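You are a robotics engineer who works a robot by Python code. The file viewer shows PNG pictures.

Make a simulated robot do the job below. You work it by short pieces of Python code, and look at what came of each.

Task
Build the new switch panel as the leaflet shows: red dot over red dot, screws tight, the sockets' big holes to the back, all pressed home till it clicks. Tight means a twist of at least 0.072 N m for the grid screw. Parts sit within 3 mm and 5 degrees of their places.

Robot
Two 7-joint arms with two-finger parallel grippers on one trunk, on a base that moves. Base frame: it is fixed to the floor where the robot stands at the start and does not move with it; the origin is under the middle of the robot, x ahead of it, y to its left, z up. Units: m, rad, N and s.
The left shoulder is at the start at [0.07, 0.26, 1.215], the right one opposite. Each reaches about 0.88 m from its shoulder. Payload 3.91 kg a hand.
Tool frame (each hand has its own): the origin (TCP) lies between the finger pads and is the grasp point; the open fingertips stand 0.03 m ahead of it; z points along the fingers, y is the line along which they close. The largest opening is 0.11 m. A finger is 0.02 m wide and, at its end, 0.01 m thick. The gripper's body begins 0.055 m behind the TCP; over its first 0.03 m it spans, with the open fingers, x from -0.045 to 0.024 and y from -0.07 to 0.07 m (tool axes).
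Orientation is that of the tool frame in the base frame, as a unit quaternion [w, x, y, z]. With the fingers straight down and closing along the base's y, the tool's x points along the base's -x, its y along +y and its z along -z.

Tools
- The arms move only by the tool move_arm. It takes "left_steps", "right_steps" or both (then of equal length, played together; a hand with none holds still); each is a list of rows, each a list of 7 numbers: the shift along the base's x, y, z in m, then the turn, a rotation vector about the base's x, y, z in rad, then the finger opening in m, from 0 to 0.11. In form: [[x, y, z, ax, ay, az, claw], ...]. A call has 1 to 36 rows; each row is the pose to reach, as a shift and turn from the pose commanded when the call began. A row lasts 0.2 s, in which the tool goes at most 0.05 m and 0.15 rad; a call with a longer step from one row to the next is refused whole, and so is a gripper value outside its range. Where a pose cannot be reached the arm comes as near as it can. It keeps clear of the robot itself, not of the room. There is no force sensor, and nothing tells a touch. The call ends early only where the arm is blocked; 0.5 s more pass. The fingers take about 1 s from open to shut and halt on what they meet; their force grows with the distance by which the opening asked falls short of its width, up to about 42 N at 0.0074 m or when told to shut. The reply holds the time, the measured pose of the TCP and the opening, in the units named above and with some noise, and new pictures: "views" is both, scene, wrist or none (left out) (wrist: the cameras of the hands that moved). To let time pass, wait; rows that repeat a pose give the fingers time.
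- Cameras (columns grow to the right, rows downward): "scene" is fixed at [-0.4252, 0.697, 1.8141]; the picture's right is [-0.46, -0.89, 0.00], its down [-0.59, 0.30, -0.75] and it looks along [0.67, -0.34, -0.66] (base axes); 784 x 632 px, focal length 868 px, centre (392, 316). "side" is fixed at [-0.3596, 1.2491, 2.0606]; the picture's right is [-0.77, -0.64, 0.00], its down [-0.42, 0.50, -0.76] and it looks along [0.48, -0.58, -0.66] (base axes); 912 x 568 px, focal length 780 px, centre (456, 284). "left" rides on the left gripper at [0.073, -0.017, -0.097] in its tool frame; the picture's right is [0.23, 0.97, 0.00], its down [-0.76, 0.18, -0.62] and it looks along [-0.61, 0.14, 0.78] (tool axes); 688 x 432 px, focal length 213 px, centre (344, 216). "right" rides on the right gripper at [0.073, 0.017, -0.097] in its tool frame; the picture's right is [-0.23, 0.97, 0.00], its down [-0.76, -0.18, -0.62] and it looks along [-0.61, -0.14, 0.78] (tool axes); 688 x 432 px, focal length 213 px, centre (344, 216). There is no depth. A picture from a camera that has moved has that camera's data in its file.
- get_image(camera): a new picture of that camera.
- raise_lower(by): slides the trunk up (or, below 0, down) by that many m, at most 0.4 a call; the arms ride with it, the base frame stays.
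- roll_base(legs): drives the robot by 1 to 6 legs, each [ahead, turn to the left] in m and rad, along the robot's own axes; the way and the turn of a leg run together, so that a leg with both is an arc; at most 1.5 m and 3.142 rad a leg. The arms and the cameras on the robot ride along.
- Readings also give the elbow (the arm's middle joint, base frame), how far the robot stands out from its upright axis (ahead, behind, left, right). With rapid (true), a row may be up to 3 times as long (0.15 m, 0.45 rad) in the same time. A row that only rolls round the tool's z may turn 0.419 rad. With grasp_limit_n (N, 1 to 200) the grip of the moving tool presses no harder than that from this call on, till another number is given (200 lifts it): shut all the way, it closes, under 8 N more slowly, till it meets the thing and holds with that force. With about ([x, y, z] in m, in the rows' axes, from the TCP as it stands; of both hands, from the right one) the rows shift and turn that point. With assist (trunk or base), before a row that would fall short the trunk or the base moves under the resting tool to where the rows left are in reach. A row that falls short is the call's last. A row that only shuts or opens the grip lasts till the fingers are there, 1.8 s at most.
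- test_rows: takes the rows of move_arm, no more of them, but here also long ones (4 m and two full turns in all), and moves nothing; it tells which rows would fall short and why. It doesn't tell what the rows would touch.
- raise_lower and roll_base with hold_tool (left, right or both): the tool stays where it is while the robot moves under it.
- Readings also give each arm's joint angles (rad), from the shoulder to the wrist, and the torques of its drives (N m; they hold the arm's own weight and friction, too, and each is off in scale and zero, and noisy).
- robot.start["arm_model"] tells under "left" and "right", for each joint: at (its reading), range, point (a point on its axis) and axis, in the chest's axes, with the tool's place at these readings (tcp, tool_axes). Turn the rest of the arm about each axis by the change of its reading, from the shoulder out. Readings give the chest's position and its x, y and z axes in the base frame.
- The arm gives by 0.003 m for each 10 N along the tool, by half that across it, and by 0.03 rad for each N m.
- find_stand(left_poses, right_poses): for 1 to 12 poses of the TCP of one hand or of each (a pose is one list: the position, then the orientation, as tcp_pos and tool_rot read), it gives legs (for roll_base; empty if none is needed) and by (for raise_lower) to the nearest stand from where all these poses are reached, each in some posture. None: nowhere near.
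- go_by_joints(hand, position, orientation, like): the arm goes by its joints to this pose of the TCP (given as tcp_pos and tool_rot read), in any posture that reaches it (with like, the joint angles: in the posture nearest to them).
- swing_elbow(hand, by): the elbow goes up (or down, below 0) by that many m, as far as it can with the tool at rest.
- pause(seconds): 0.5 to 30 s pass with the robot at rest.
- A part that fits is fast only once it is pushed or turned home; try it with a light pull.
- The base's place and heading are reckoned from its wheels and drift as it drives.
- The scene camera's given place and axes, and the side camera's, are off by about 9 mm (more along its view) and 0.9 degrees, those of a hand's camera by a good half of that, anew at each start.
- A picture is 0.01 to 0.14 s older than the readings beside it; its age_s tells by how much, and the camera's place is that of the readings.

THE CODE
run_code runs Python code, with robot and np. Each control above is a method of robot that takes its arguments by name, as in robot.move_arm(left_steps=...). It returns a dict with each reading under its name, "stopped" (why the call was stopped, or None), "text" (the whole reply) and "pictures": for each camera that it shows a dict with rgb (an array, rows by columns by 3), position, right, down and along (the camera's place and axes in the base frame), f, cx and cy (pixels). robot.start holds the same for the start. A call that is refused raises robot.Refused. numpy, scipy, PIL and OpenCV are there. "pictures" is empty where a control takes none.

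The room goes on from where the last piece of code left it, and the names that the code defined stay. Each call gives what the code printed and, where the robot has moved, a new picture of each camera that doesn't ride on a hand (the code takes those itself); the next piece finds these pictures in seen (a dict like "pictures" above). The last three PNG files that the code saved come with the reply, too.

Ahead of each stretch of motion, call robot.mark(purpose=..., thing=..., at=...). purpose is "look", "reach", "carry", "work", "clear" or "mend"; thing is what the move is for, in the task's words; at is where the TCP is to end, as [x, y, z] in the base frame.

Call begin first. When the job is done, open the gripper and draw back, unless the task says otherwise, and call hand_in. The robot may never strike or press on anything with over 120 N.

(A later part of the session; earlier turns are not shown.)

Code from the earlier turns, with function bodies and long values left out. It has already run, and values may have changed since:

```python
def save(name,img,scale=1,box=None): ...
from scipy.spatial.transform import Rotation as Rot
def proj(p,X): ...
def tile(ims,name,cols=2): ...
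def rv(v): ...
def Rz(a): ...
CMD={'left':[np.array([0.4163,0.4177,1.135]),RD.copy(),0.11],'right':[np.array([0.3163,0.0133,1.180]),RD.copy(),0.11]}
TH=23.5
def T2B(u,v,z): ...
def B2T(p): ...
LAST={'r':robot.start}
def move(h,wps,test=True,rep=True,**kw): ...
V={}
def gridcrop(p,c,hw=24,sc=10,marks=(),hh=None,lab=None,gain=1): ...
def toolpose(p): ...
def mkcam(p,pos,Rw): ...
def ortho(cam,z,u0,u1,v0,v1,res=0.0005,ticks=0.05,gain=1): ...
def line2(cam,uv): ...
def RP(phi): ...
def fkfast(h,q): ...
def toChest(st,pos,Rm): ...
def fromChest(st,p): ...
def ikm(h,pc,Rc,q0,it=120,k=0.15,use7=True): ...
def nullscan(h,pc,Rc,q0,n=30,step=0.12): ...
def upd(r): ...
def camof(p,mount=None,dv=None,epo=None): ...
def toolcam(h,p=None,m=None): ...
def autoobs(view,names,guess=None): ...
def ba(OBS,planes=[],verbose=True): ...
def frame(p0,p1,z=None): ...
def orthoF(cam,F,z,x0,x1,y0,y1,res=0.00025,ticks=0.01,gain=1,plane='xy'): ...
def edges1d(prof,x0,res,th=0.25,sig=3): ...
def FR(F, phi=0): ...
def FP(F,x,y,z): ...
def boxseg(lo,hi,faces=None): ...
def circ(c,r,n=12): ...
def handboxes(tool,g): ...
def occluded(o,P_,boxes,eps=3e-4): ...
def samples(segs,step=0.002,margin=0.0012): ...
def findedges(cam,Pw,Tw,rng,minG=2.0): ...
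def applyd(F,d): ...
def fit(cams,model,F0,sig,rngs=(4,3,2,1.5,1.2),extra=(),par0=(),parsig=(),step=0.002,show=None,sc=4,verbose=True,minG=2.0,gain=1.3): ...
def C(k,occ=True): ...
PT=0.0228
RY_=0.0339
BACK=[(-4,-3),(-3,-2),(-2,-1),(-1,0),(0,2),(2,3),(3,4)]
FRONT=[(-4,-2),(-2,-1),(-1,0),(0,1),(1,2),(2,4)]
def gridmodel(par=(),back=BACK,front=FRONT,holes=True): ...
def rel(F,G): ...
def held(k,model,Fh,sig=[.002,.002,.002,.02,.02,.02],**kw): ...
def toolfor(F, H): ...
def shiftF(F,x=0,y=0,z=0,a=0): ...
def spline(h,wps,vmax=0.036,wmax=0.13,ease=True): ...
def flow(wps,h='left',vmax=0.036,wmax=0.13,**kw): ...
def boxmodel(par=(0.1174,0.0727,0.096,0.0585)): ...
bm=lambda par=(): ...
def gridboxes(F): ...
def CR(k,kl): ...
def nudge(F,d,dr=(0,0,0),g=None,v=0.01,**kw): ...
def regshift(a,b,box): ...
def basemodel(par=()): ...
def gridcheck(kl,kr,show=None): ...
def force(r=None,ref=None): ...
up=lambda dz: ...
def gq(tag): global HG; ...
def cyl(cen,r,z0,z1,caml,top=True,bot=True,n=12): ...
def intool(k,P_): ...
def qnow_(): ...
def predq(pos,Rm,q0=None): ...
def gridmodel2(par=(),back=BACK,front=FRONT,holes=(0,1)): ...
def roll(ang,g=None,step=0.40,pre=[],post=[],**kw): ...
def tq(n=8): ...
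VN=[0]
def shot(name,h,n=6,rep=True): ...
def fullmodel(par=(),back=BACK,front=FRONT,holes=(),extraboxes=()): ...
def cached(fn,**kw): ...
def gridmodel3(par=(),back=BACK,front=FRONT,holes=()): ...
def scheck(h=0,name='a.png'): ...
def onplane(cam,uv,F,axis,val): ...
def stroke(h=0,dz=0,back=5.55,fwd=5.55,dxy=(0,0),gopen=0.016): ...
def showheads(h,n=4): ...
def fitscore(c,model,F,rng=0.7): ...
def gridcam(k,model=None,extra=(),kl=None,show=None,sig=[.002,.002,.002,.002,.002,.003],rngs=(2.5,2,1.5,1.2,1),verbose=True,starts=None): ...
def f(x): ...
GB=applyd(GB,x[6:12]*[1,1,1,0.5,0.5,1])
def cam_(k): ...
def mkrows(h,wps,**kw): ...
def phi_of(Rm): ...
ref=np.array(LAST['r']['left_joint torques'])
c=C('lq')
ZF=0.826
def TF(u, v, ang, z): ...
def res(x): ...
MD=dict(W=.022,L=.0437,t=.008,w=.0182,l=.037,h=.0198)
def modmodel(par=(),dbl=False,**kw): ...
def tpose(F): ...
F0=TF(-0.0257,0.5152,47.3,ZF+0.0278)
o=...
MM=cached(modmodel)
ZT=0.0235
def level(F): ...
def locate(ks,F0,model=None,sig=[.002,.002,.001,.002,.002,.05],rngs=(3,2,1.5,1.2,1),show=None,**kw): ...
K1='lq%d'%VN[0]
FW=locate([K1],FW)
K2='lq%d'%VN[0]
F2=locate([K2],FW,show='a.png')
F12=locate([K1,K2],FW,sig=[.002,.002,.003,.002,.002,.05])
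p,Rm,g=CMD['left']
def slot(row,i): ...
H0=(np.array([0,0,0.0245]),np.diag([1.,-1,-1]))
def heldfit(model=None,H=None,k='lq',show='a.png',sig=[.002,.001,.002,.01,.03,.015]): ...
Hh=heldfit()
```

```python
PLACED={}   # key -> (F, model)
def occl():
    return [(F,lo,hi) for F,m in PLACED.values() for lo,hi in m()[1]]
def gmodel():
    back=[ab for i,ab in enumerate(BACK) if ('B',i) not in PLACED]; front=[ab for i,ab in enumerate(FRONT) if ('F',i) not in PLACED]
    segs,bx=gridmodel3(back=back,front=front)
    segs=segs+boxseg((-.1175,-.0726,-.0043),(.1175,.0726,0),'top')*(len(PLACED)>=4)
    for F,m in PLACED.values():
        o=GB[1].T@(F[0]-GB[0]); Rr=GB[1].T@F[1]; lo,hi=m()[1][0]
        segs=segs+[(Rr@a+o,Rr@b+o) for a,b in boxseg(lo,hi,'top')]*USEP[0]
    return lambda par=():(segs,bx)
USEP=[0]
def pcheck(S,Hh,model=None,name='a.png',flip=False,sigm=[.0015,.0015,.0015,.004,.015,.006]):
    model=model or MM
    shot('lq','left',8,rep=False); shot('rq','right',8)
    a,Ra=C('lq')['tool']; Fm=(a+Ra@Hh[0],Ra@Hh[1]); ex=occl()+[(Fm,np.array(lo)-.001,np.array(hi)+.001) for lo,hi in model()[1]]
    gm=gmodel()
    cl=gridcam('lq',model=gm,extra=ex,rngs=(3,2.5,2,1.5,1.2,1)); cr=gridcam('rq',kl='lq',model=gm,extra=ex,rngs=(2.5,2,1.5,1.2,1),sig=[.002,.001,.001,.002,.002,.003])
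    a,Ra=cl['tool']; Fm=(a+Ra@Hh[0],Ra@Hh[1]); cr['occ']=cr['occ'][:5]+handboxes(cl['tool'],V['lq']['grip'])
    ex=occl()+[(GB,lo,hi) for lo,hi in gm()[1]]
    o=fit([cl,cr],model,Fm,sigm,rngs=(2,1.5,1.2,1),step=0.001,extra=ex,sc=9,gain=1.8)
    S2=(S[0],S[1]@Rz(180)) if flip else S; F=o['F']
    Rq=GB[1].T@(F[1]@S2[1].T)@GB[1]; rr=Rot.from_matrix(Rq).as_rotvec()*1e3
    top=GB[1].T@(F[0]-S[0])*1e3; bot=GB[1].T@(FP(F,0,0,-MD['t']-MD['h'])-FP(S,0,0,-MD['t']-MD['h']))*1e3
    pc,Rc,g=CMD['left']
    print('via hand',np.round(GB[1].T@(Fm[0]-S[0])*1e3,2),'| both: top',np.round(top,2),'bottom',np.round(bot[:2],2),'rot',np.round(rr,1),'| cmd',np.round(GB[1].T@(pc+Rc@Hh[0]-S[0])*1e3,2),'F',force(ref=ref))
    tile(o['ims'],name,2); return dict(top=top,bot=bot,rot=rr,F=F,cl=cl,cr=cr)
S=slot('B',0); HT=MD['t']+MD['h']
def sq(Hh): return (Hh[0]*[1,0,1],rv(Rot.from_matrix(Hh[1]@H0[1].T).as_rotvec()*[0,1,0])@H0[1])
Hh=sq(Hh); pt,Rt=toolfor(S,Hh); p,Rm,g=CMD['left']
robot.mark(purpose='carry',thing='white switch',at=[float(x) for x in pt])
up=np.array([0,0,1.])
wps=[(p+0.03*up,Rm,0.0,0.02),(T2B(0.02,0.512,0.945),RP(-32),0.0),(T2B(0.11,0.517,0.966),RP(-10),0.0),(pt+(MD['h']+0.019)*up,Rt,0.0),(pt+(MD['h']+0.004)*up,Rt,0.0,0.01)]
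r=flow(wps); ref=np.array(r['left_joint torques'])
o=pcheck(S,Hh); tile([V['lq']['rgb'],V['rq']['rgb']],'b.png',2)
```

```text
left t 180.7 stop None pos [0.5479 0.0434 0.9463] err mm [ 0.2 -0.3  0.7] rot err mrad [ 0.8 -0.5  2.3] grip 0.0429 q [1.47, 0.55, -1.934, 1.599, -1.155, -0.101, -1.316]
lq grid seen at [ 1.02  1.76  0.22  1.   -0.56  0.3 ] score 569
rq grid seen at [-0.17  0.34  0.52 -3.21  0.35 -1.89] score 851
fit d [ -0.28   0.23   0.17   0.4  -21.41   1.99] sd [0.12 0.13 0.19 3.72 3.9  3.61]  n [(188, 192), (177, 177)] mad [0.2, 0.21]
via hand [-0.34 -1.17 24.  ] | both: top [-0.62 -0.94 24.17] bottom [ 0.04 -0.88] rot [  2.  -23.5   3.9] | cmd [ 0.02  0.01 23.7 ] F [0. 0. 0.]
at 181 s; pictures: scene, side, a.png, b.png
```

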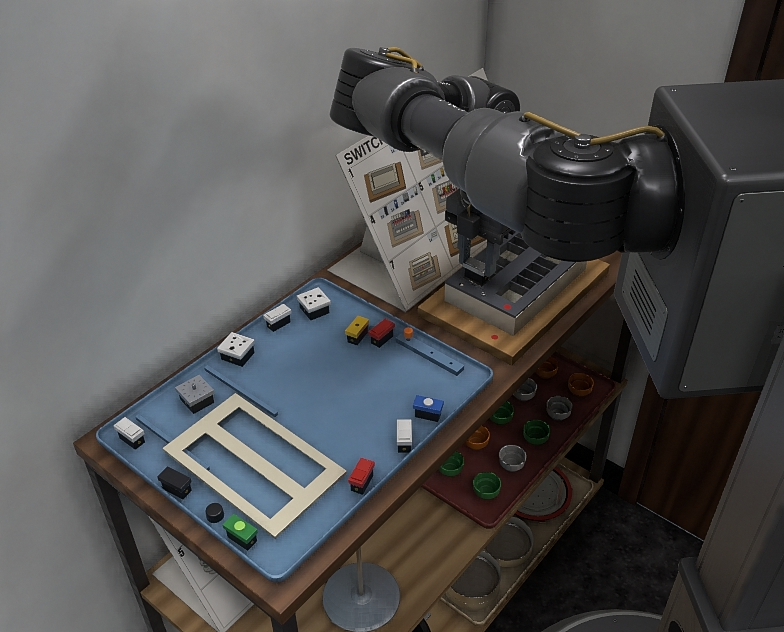

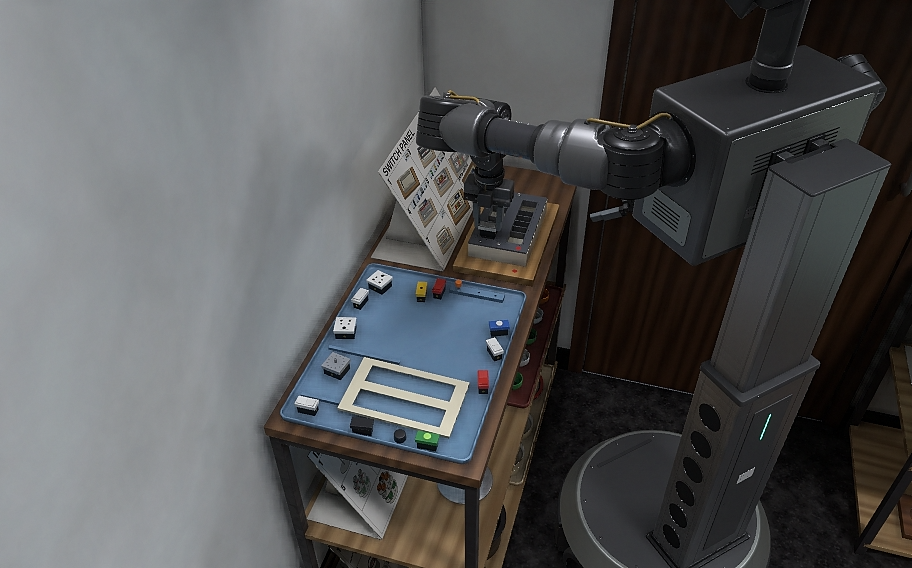

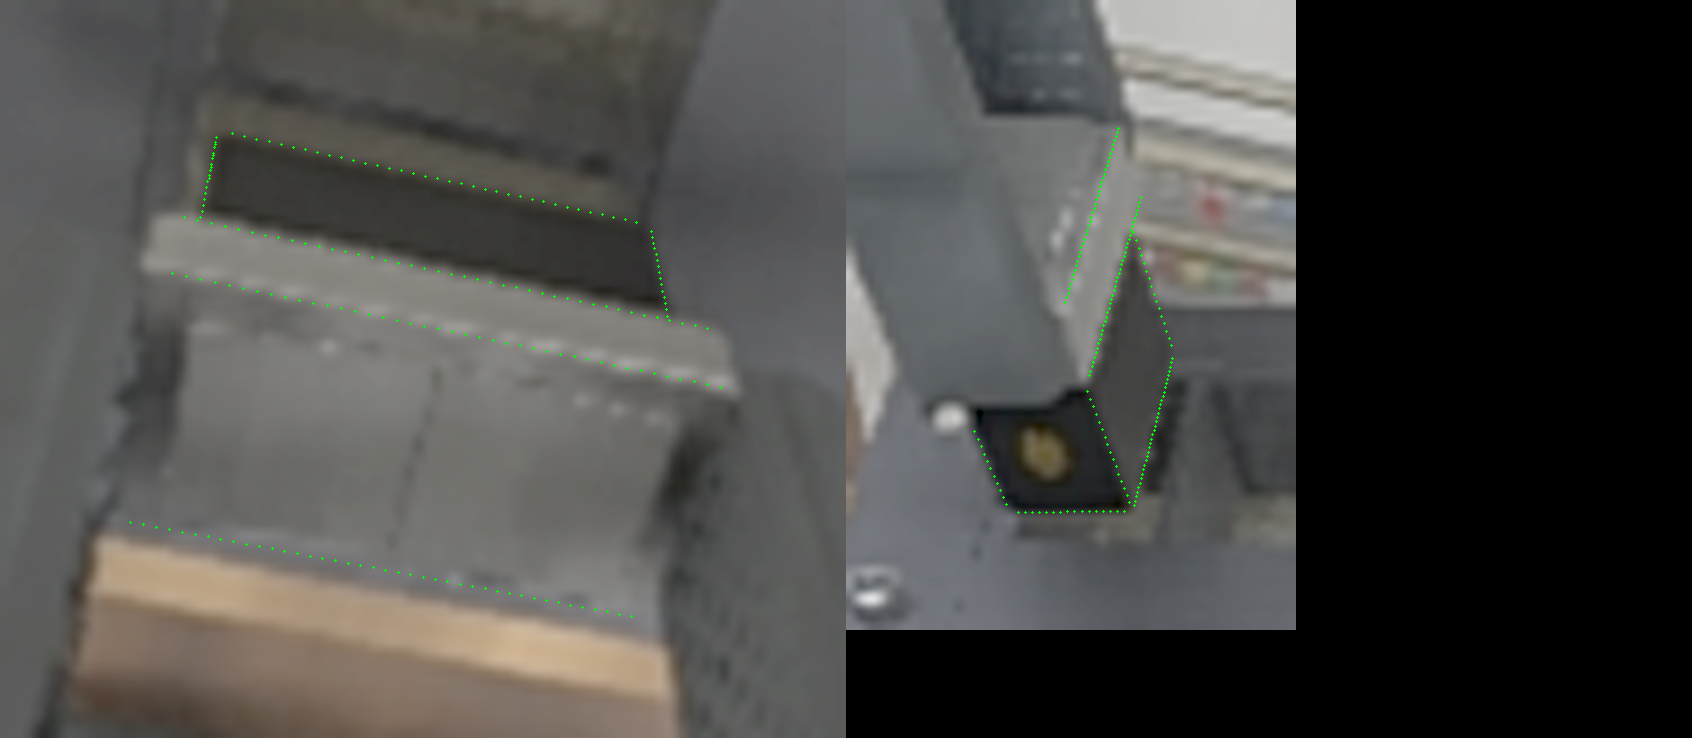

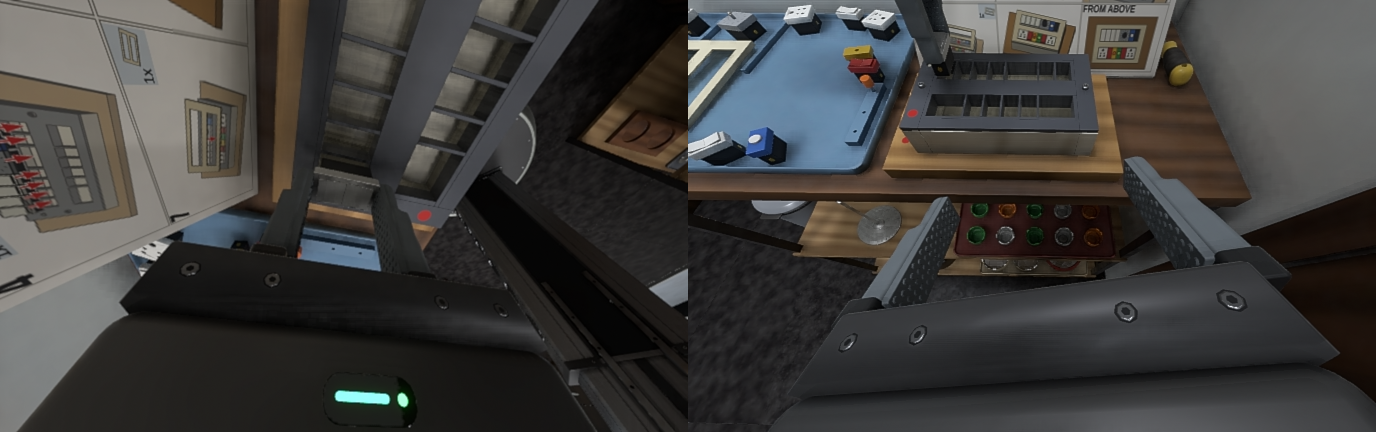

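```python
H2=heldfit()
cl,cr=o['cl'],o['cr']
wx=[FP(S,sx*.0103,sy*.0195,-MD['t']) for sx in(-1,1) for sy in(-1,1)]
tile([gridcrop(V['lq'],(344,180),44,10,[proj(cl,m) for m in wx],hh=36,gain=2.0),gridcrop(V['rq'],proj(cr,S[0]),29,15,[proj(cr,m) for m in wx],hh=24,gain=2.0)],'b.png',2)
```

```text
fit d [  0.28   0.27   1.31   1.43 -15.37  -0.15] sd [0.29 0.18 0.53 7.99 5.04 5.8 ]  n [(194, 198)] mad [0.19]
held at [ 0.28 -0.27 23.19] rot [ 1.4 15.4  0.2]
at 181 s; pictures: a.png, b.png
```

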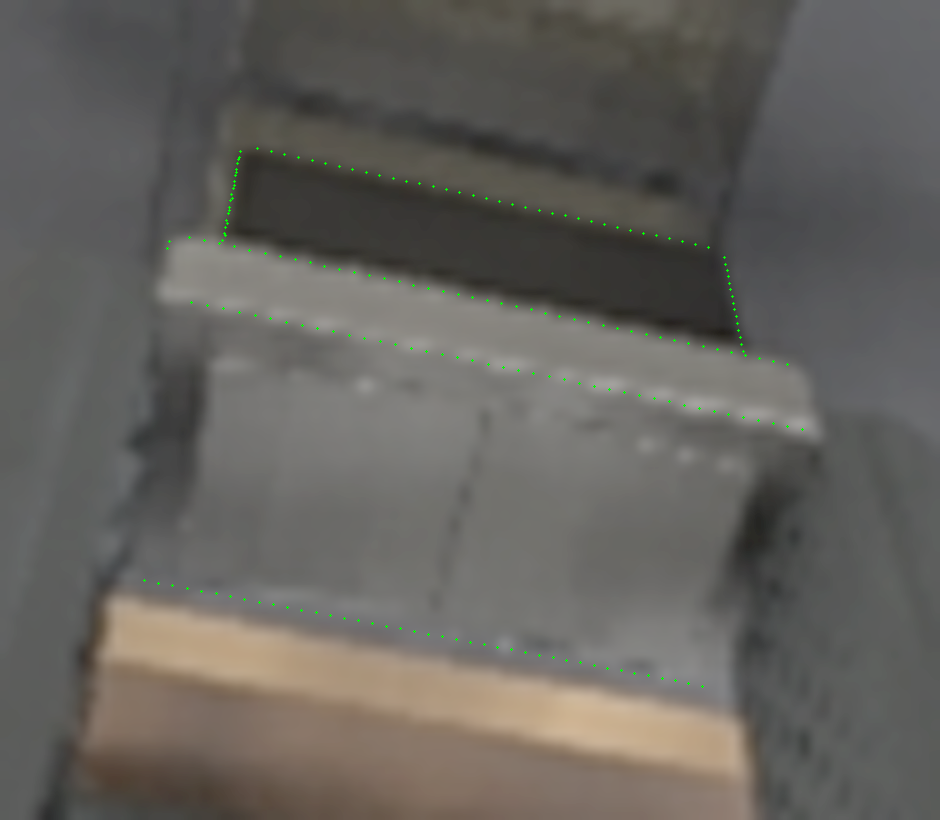

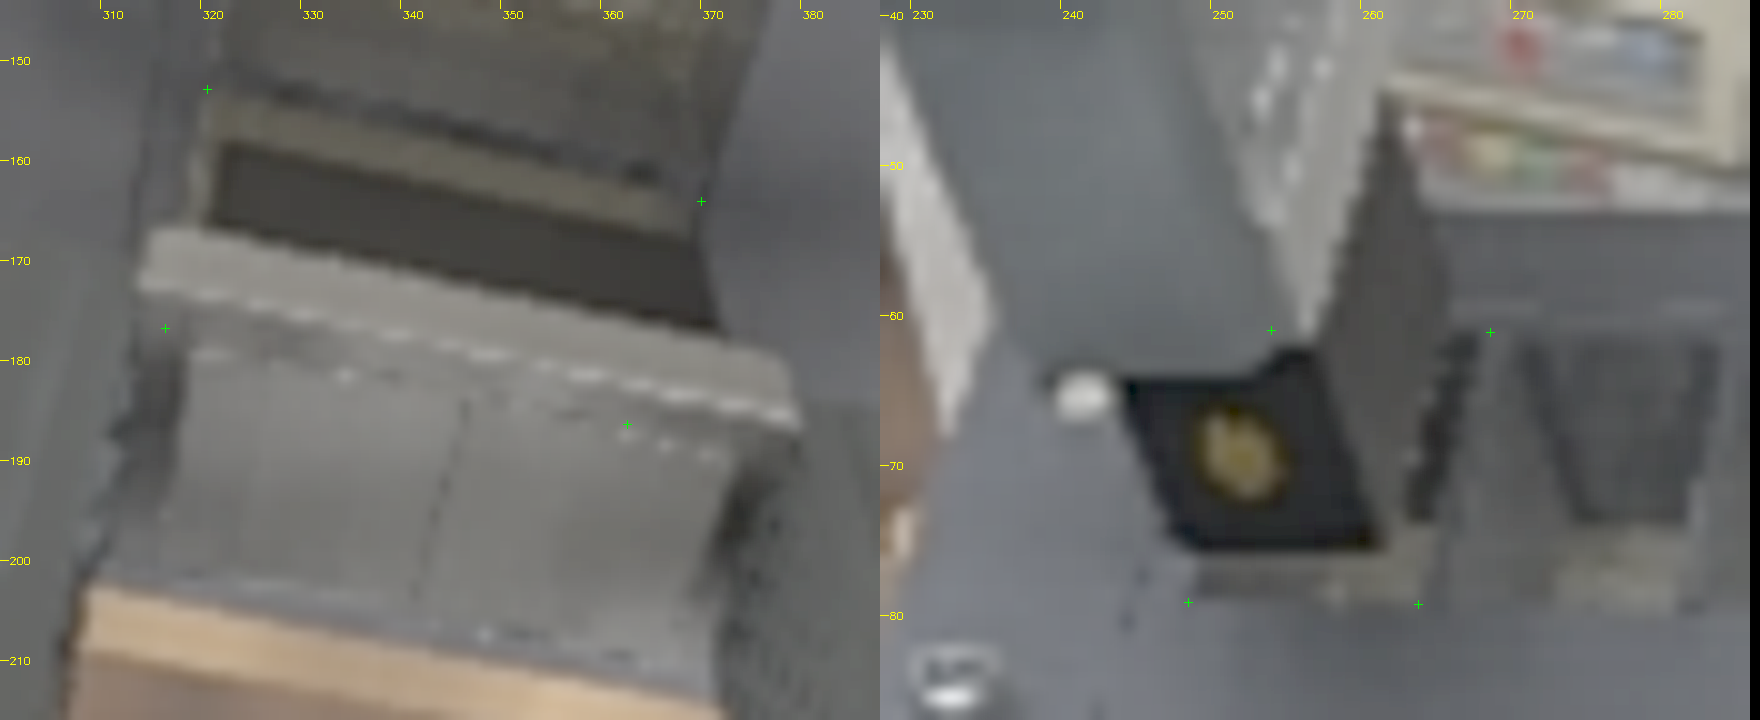

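```python
def sink(dx,dy,dz,rot=(0,0,0),first=1.5,v=0.005):
    p,Rm,g=CMD['left']; R2=rv(GB[1]@(np.array(rot)*1e-3))@Rm
    tip=p+Rm@np.array([0,0,0.05]); p0=tip-R2@np.array([0,0,0.05])
    a=p0+GB[1]@np.array([dx,dy,-first])*1e-3; b=p0+GB[1]@np.array([dx,dy,-dz])*1e-3
    return move('left',[(a,R2,g,v),(b,R2,g,v)])
sink(0.1,1.1,12)
o=pcheck(S,Hh)
```

```text
left t 181.9 stop None pos [0.5493 0.044  0.9345] err mm [ 0.5 -0.   0.9] rot err mrad [0.2 2.3 2.3] grip 0.0429 q [1.449, 0.543, -1.939, 1.567, -1.138, -0.103, -1.337]
lq grid seen at [ 0.21  1.17 -0.05  1.2   0.83  1.01] score 572
rq grid seen at [-0.08  0.4   0.45 -2.97  0.38 -2.07] score 833
fit d [ -0.13   0.15   0.23   0.15 -27.42   0.5 ] sd [0.19 0.17 0.34 3.75 8.23 3.9 ]  n [(150, 155), (113, 114)] mad [0.22, 0.22]
via hand [-0.05  0.5  12.93] | both: top [-0.18  0.65 13.16] bottom [0.6  0.66] rot [  0.5 -27.6   2.8] | cmd [ 0.12  1.11 11.7 ] F [-1.3  1.   1.9]
at 182 s; pictures: scene, side, a.png
```

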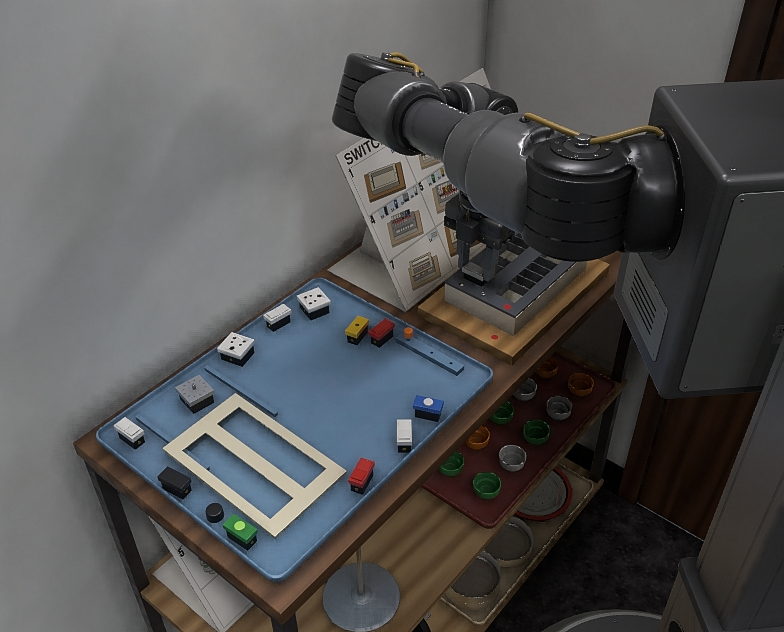

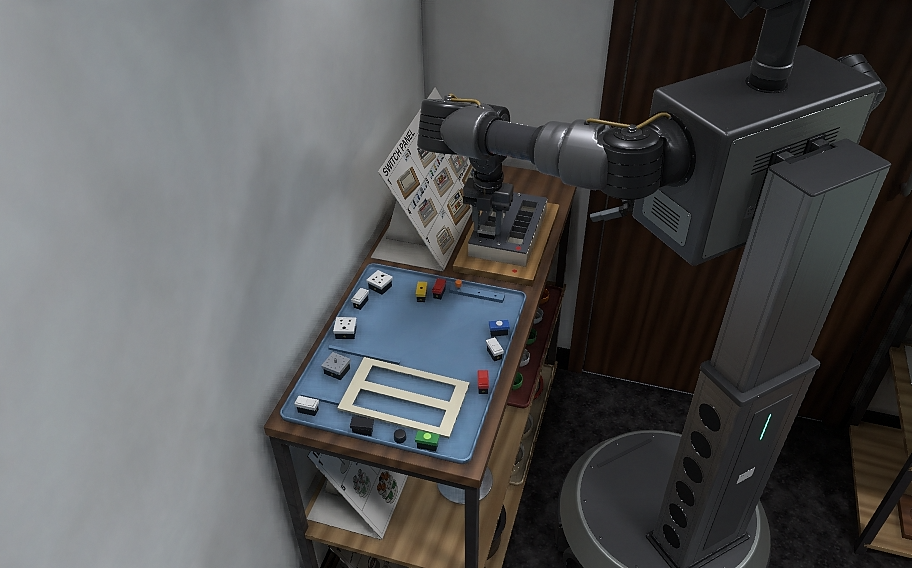

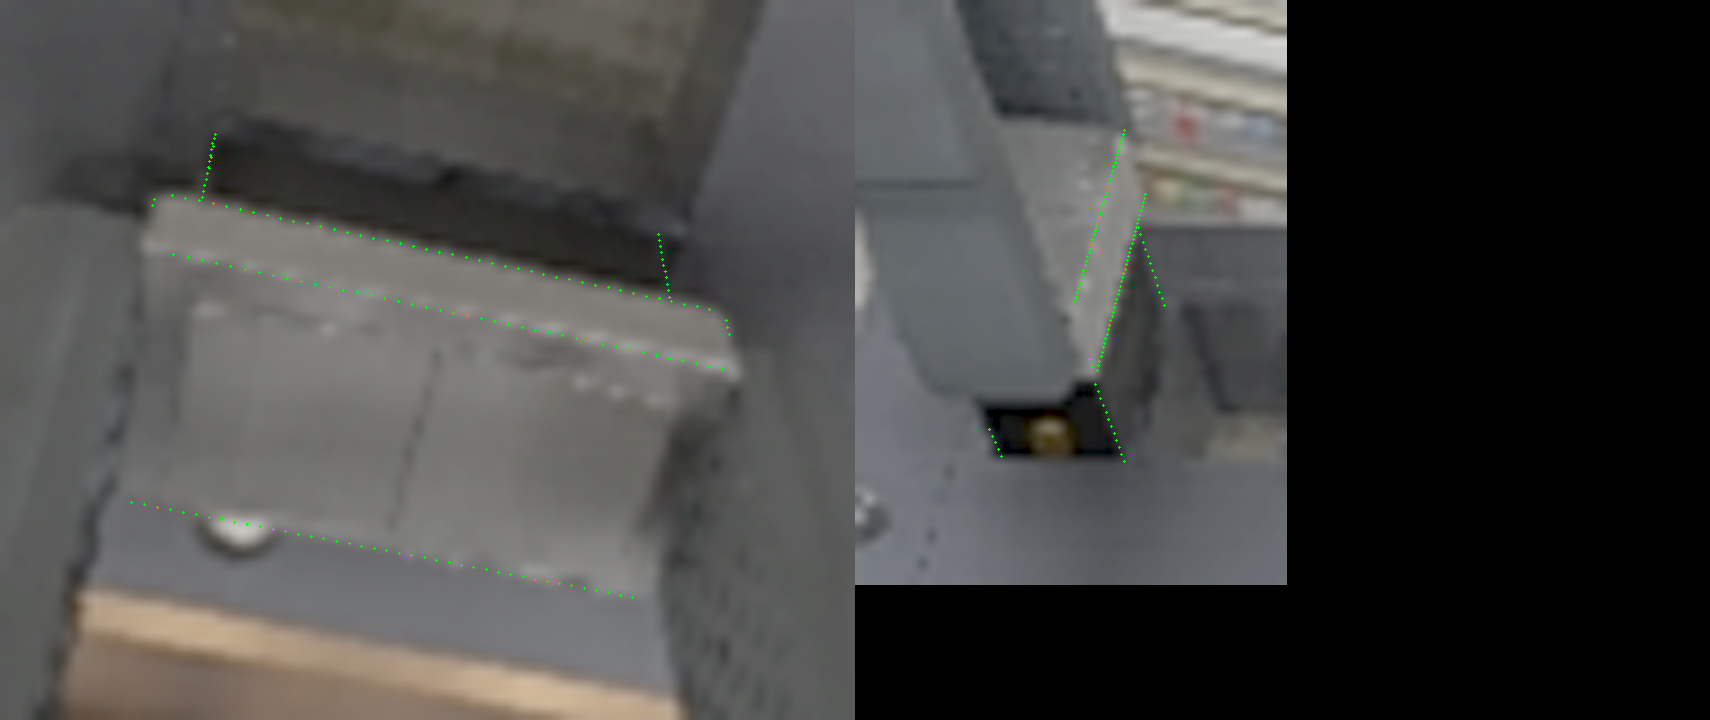

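```python
ref=np.array(LAST['r']['left_joint torques'])
robot.mark(purpose='work',thing='white switch',at=[float(x) for x in pt])
def zrep(S,Hh,n=4):
    shot('lq','left',n,rep=False); a,Ra=C('lq')['tool']; pc,Rc,g=CMD['left']
    z=(GB[1].T@(a+Ra@Hh[0]-S[0])*1e3); zc=(GB[1].T@(pc+Rc@Hh[0]-S[0])*1e3); Fz=force(ref=ref)
    print('  top read',np.round(z,2),'cmd',np.round(zc,2),'F',Fz,'w',LAST['r']['left_grip_width']); return z[2],zc[2],Fz[2]
nudge(GB,(0,-0.4,-9.7),v=0.005,rep=False); z=zrep(S,Hh)
for i in range(3):
    if z[2]>22: break
    nudge(GB,(0,0,-4),v=0.004,rep=False); z=zrep(S,Hh)
o=pcheck(S,Hh)
```

```text
top read [-0.27  1.    4.62] cmd [0.12 0.71 2.  ] F [-1.   2.1  7.7] w 0.0429
  top read [-0.43  0.51  1.87] cmd [ 0.12  0.71 -2.  ] F [-0.6  3.8  7.4] w 0.0429
  top read [-0.07 -0.02  0.2 ] cmd [ 0.12  0.71 -6.  ] F [ 0.3  2.9 11.8] w 0.0429
  top read [-0.05 -0.04  0.11] cmd [  0.12   0.71 -10.  ] F [ 0.5  4.6 21.1] w 0.0429
lq grid seen at [0.12 0.26 0.14 0.59 0.47 0.41] score 526
rq grid seen at [-1.01 -0.03 -0.83 -3.16  1.22 -1.54] score 813
fit d [ 1.05  0.    1.27  0.5  20.44  2.05] sd [ 0.54  1.5   0.88  3.83 11.44  4.17]  n [(83, 83), (40, 41)] mad [0.12, 0.32]
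via hand [-0.16 -0.27 -0.09] | both: top [ 0.89 -0.27  1.18] bottom [ 0.36 -0.22] rot [ 1.9 18.7  4.3] | cmd [  0.12   0.71 -10.  ] F [ 0.5  4.6 21.1]
at 184 s; pictures: scene, side, a.png
```

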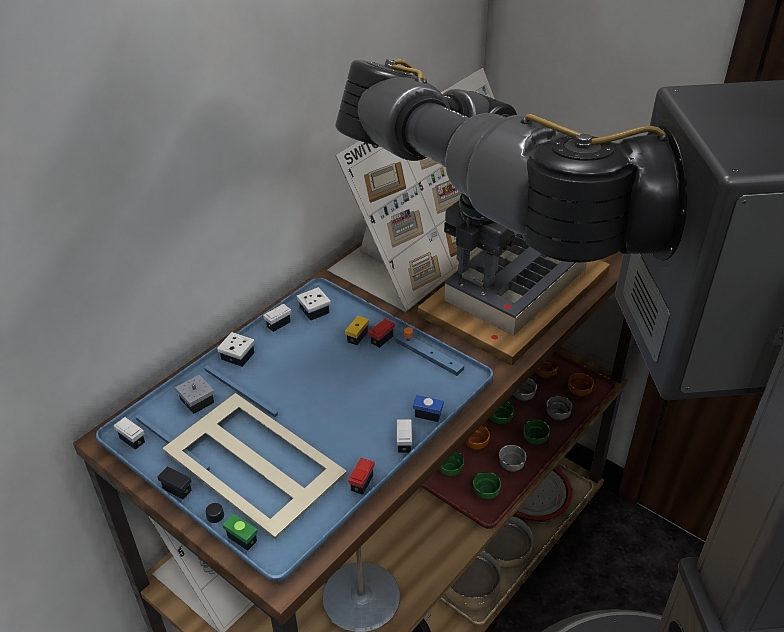

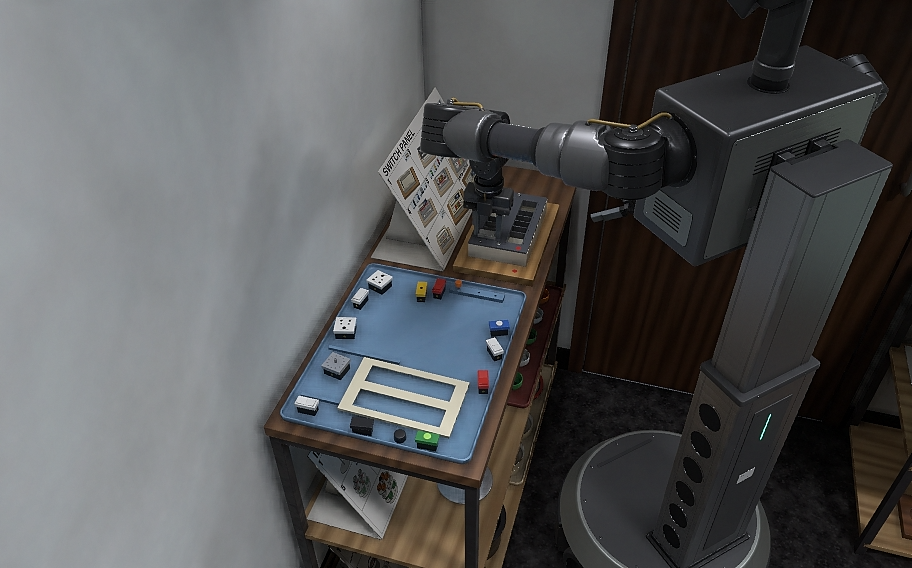

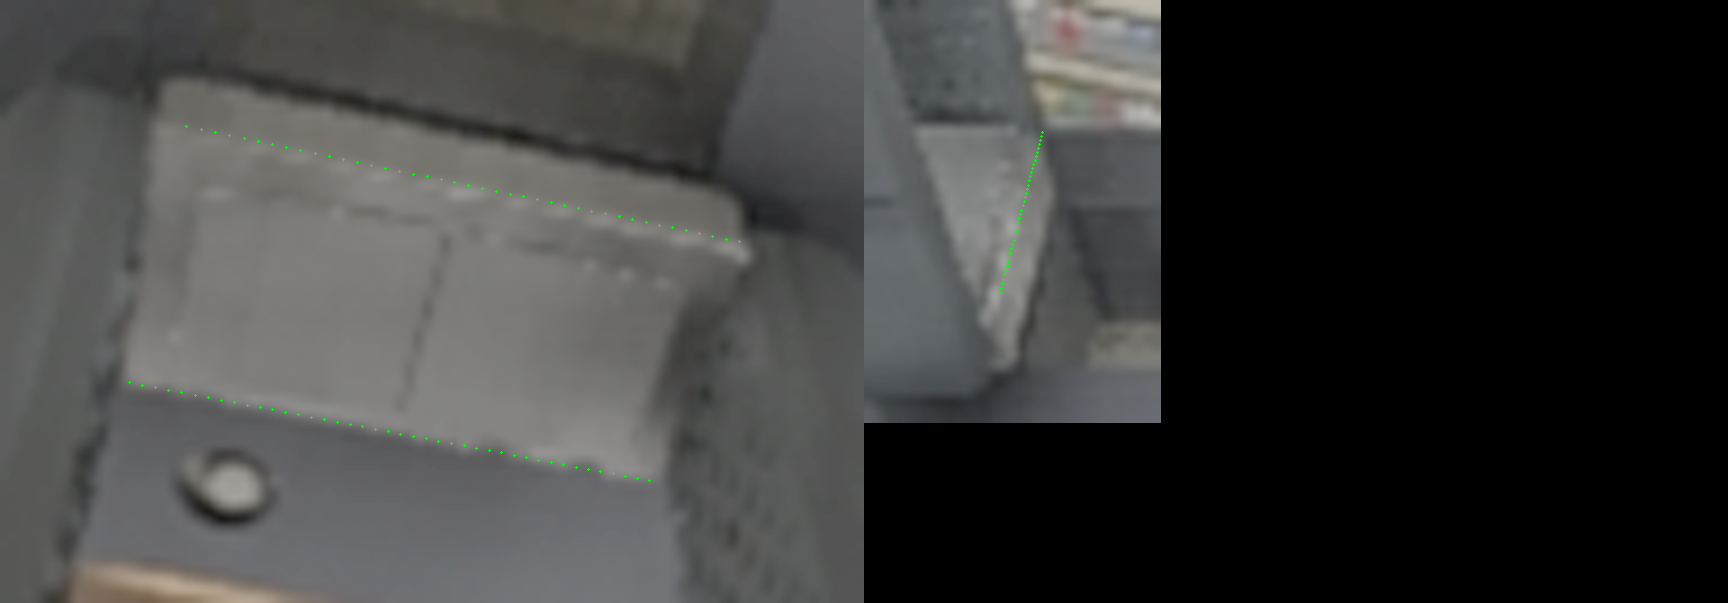

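```python
nudge(GB,(0,-0.3,13.5),v=0.007,rep=False); z=zrep(S,Hh,6)
tile([gridcrop(V['lq'],(344,185),44,10,hh=36,gain=1.8),gridcrop(V['lq%d'%(VN[0]-1)],(344,185),44,10,hh=36,gain=1.8)],'a.png',2)
```

```text
top read [ 0.   -0.03  0.22] cmd [0.12 0.41 3.5 ] F [ 1.4  0.4 -9.7] w 0.0429
at 185 s; pictures: scene, side, a.png
```

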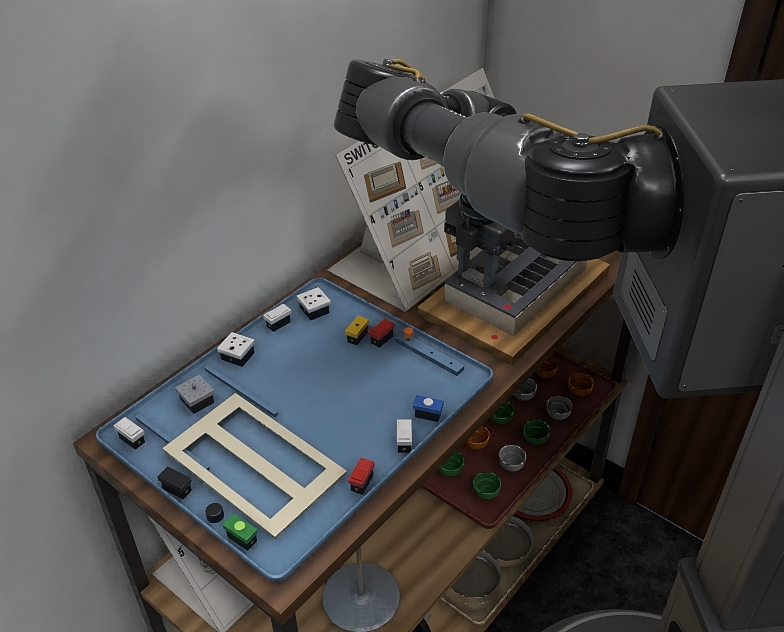

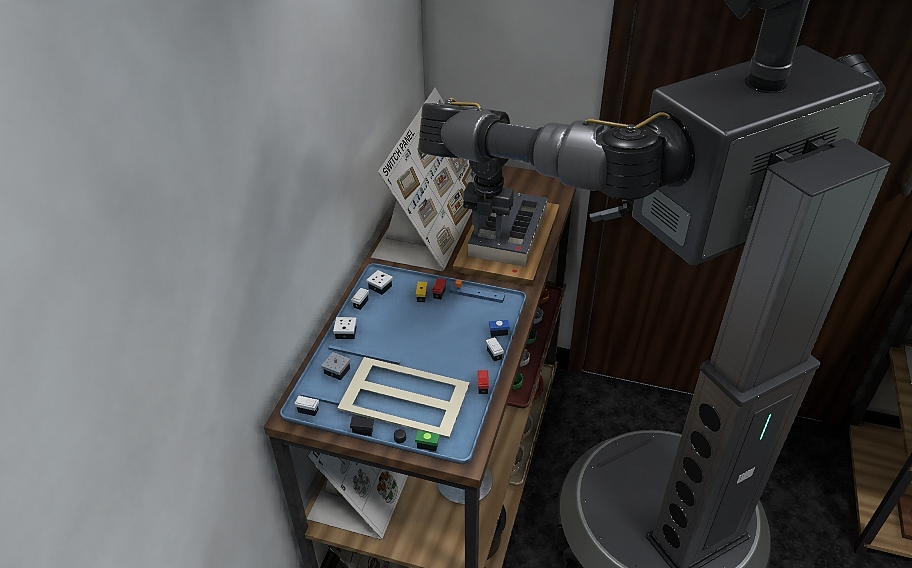

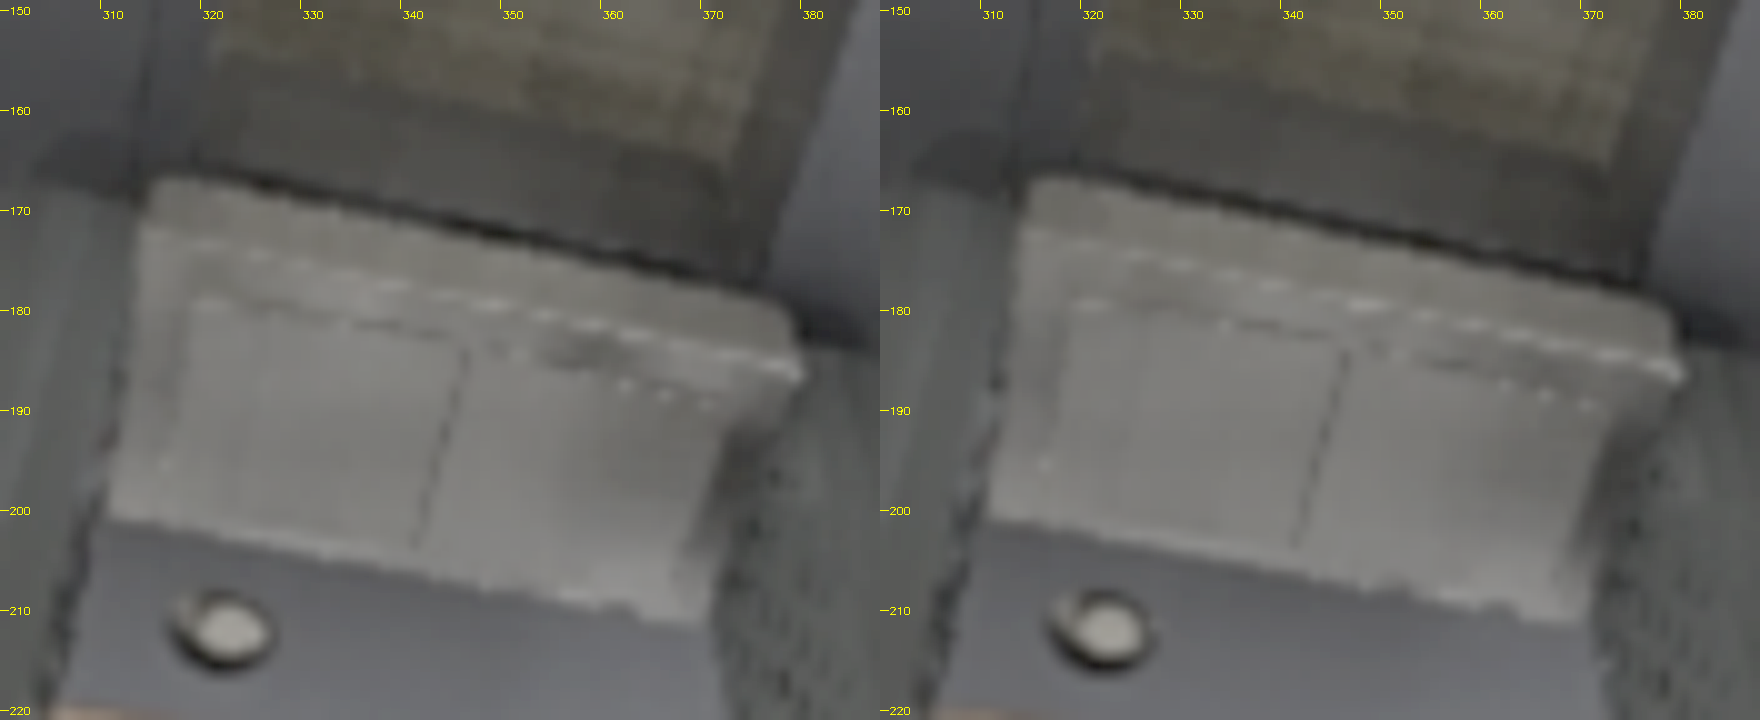

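```python
def release(thing,S,model=None,key=None,g=0.054,rise=0.018):
    p,Rm,_=CMD['left']; robot.mark(purpose='clear',thing=thing,at=[float(x) for x in p+rise*up])
    move('left',[(p-0.002*up,Rm,g),(p+rise*up,Rm,g+0.002,0.012)],rep=False)
    if key: PLACED[key]=(S,model or MM)
def hover(thing,F,phi,via=(),g=0.062,model=None,h=0.044,show='a.png',**kw):
    robot.mark(purpose='reach',thing=thing,at=[float(x) for x in F[0]+ZT*up])
    Rg=FR(F,phi)
    r=flow(list(via)+[(F[0]+(h+0.018)*up,Rg,g),(F[0]+h*up,Rg,g,0.012)],**kw)
    shot('lq','left',8); F1=locate(['lq'],F,model,sig=[.003,.003,.001,.002,.002,.06],rngs=(4,3,2,1.5,1.2,1),show=show); save('b.png',V['lq'],1.5)
    print('elbow',B2T(r['left_elbow'])); return F1
ZM=0.8542
release('white switch',S,key=('B',0))
Fd=TF(-0.1452,0.4211,39.0,ZM)
Fd=hover('white switch',Fd,0,via=[(T2B(0.12,0.505,0.948),RP(-8),0.058),(T2B(-0.05,0.455,0.94),RP(-35),0.06)],g=0.06)
```

```text
left t 189.5 stop None pos [0.3277 0.3009 0.8961] err mm [-0.6 -0.2 -2.1] rot err mrad [ 1.  -1.7  0.3] grip 0.0599 q [1.194, 1.295, -2.142, 2.292, -0.834, -0.653, -2.47]
lq tool-cmd mm [-0.02  0.57 -1.71] mrad [ 1.3 -4.3 -0.3] meas-cam [-1.1  -1.48 -0.77]
fit d [-0.02  0.1  -0.54  0.36 -0.17  3.88] sd [0.19 0.08 0.4  1.95 1.82 4.04]  n [(245, 250)] mad [0.11]
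pose ([-0.1451, 0.4212, 0.8537], 39.22)
elbow [-0.3181  0.5336  1.2925]
at 190 s; pictures: scene, side, a.png, b.png
```

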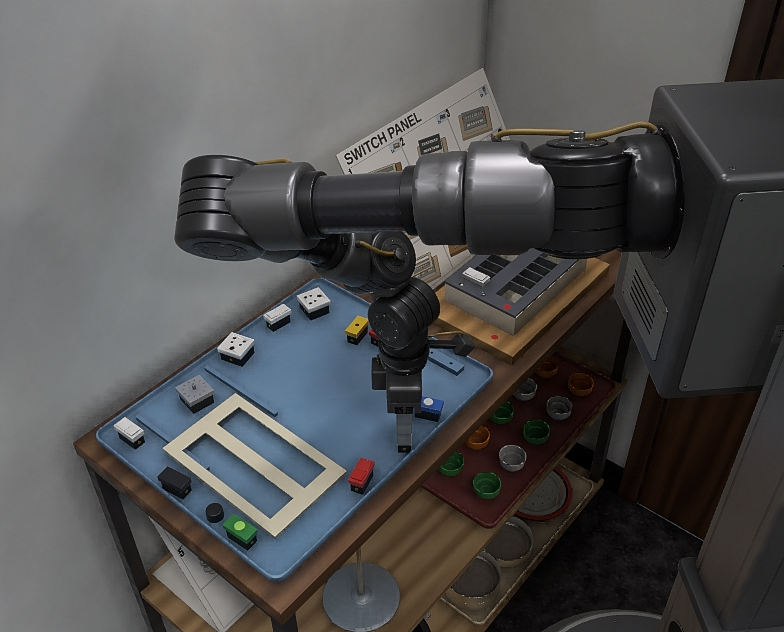

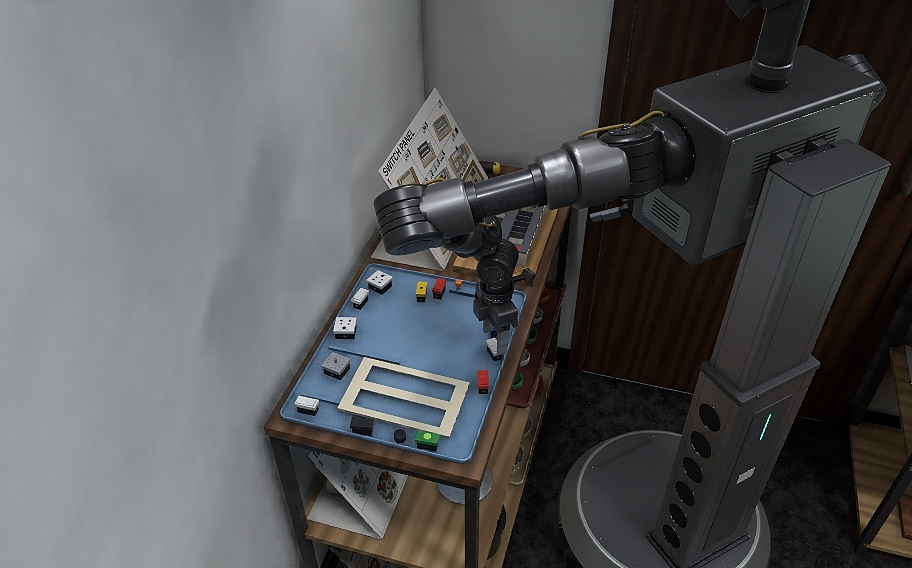

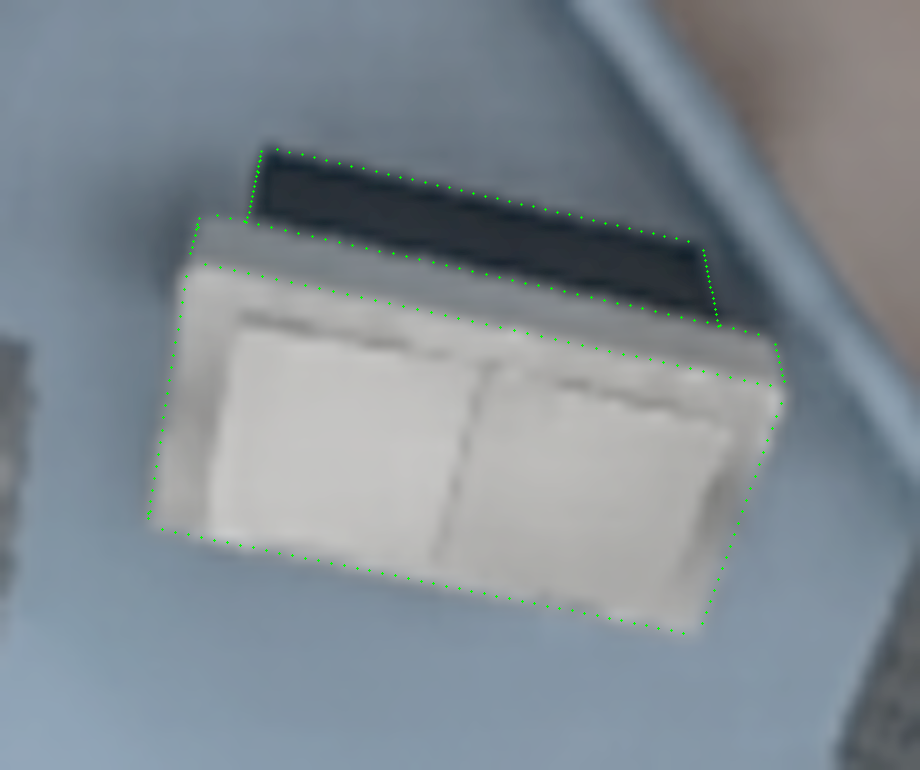

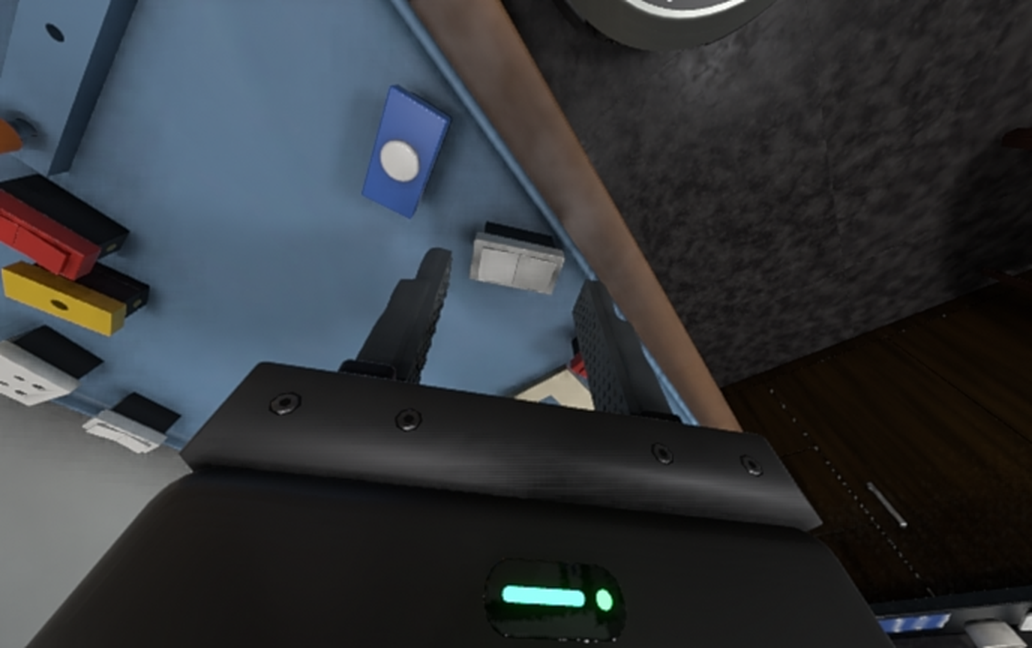

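```python
def grasp(F,phi,model=None,g=0.054,dz=-0.0007):
    move('left',[(F[0]+(ZT+dz)*up,FR(F,phi),g,0.009)])
    shot('lq','left',6,rep=False); F2=locate(['lq'],F,model); t=intool('lq',F2[0])*1e3; print('in tool',np.round(t,2))
    if abs(t[0])>1.5 or abs(t[1])>2.5 or not 22.3<t[2]<25.8: raise Exception('off')
    p,Rm,_=CMD['left']; move('left',[(p,Rm,0.0)])
    shot('lq','left',8,rep=False); Hh=heldfit(model,H=(np.array([t[0],0,t[2]])*1e-3,H0[1])); return sq(Hh)
Hh=grasp(Fd,0)
```

```text
left t 190.6 stop None pos [0.3286 0.3013 0.8765] err mm [0.2 0.3 0. ] rot err mrad [ 2.1 -3.4 -3.6] grip 0.0539 q [1.133, 1.267, -2.143, 2.232, -0.756, -0.66, -2.527]
fit d [ 0.6   0.92  0.87  0.26 -0.16 -2.58] sd [0.17 0.08 0.32 1.94 1.8  4.03]  n [(248, 251)] mad [0.13]
pose ([-0.144, 0.4213, 0.8545], 39.07)
in tool [ 0.96 -0.37 22.18]
Traceback (most recent call last):
  File "code117", line 7, in <module>
    Hh=grasp(Fd,0)
  File "code117", line 4, in grasp
    if abs(t[0])>1.5 or abs(t[1])>2.5 or not 22.3<t[2]<25.8: raise Exception('off')
                                                             ^^^^^^^^^^^^^^^^^^^^^^
Exception: off
at 191 s; pictures: scene, side
```

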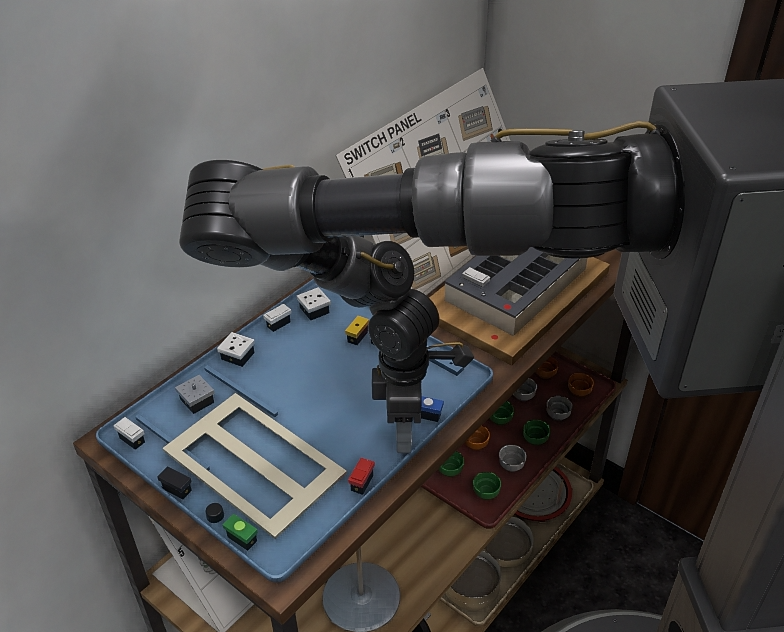

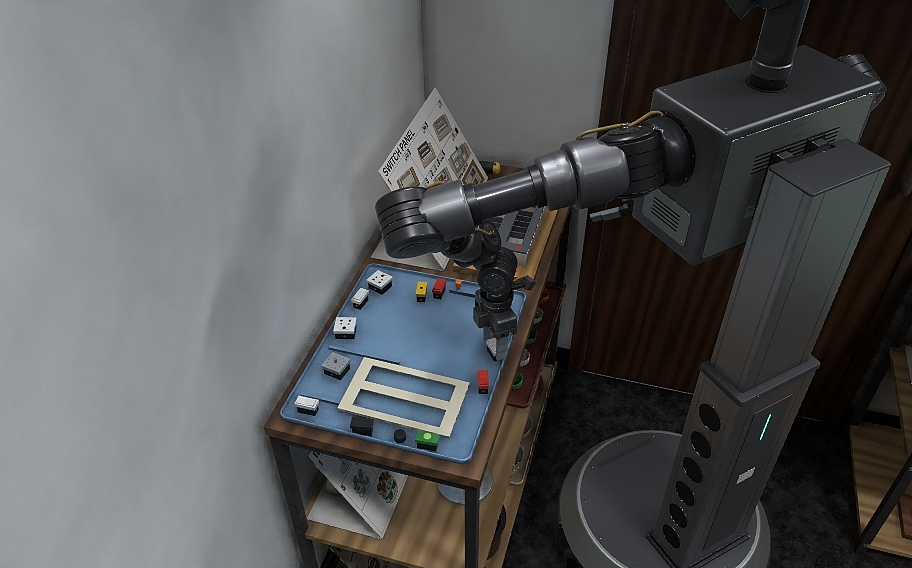

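```python
p,Rm,_=CMD['left']; p2=p+0.0018*up+Rm[:,0]*0.0006
move('left',[(p2,Rm,0.05),(p2,Rm,0.0)])
shot('lq','left',8,rep=False); Hh=sq(heldfit())
```

```text
left t 191.7 stop None pos [0.3278 0.3011 0.8771] err mm [-0.3  0.6 -1.2] rot err mrad [ 2.1 -3.4 -0.8] grip 0.0427 q [1.136, 1.267, -2.14, 2.238, -0.763, -0.66, -2.515]
fit d [ 1.15  0.11  1.44 -1.04 -1.11 -1.67] sd [0.22 0.13 0.41 6.47 4.08 5.06]  n [(208, 209)] mad [0.11]
held at [ 1.15 -0.11 23.06] rot [-1.   1.1  1.7]
at 192 s; pictures: scene, side, a.png
```

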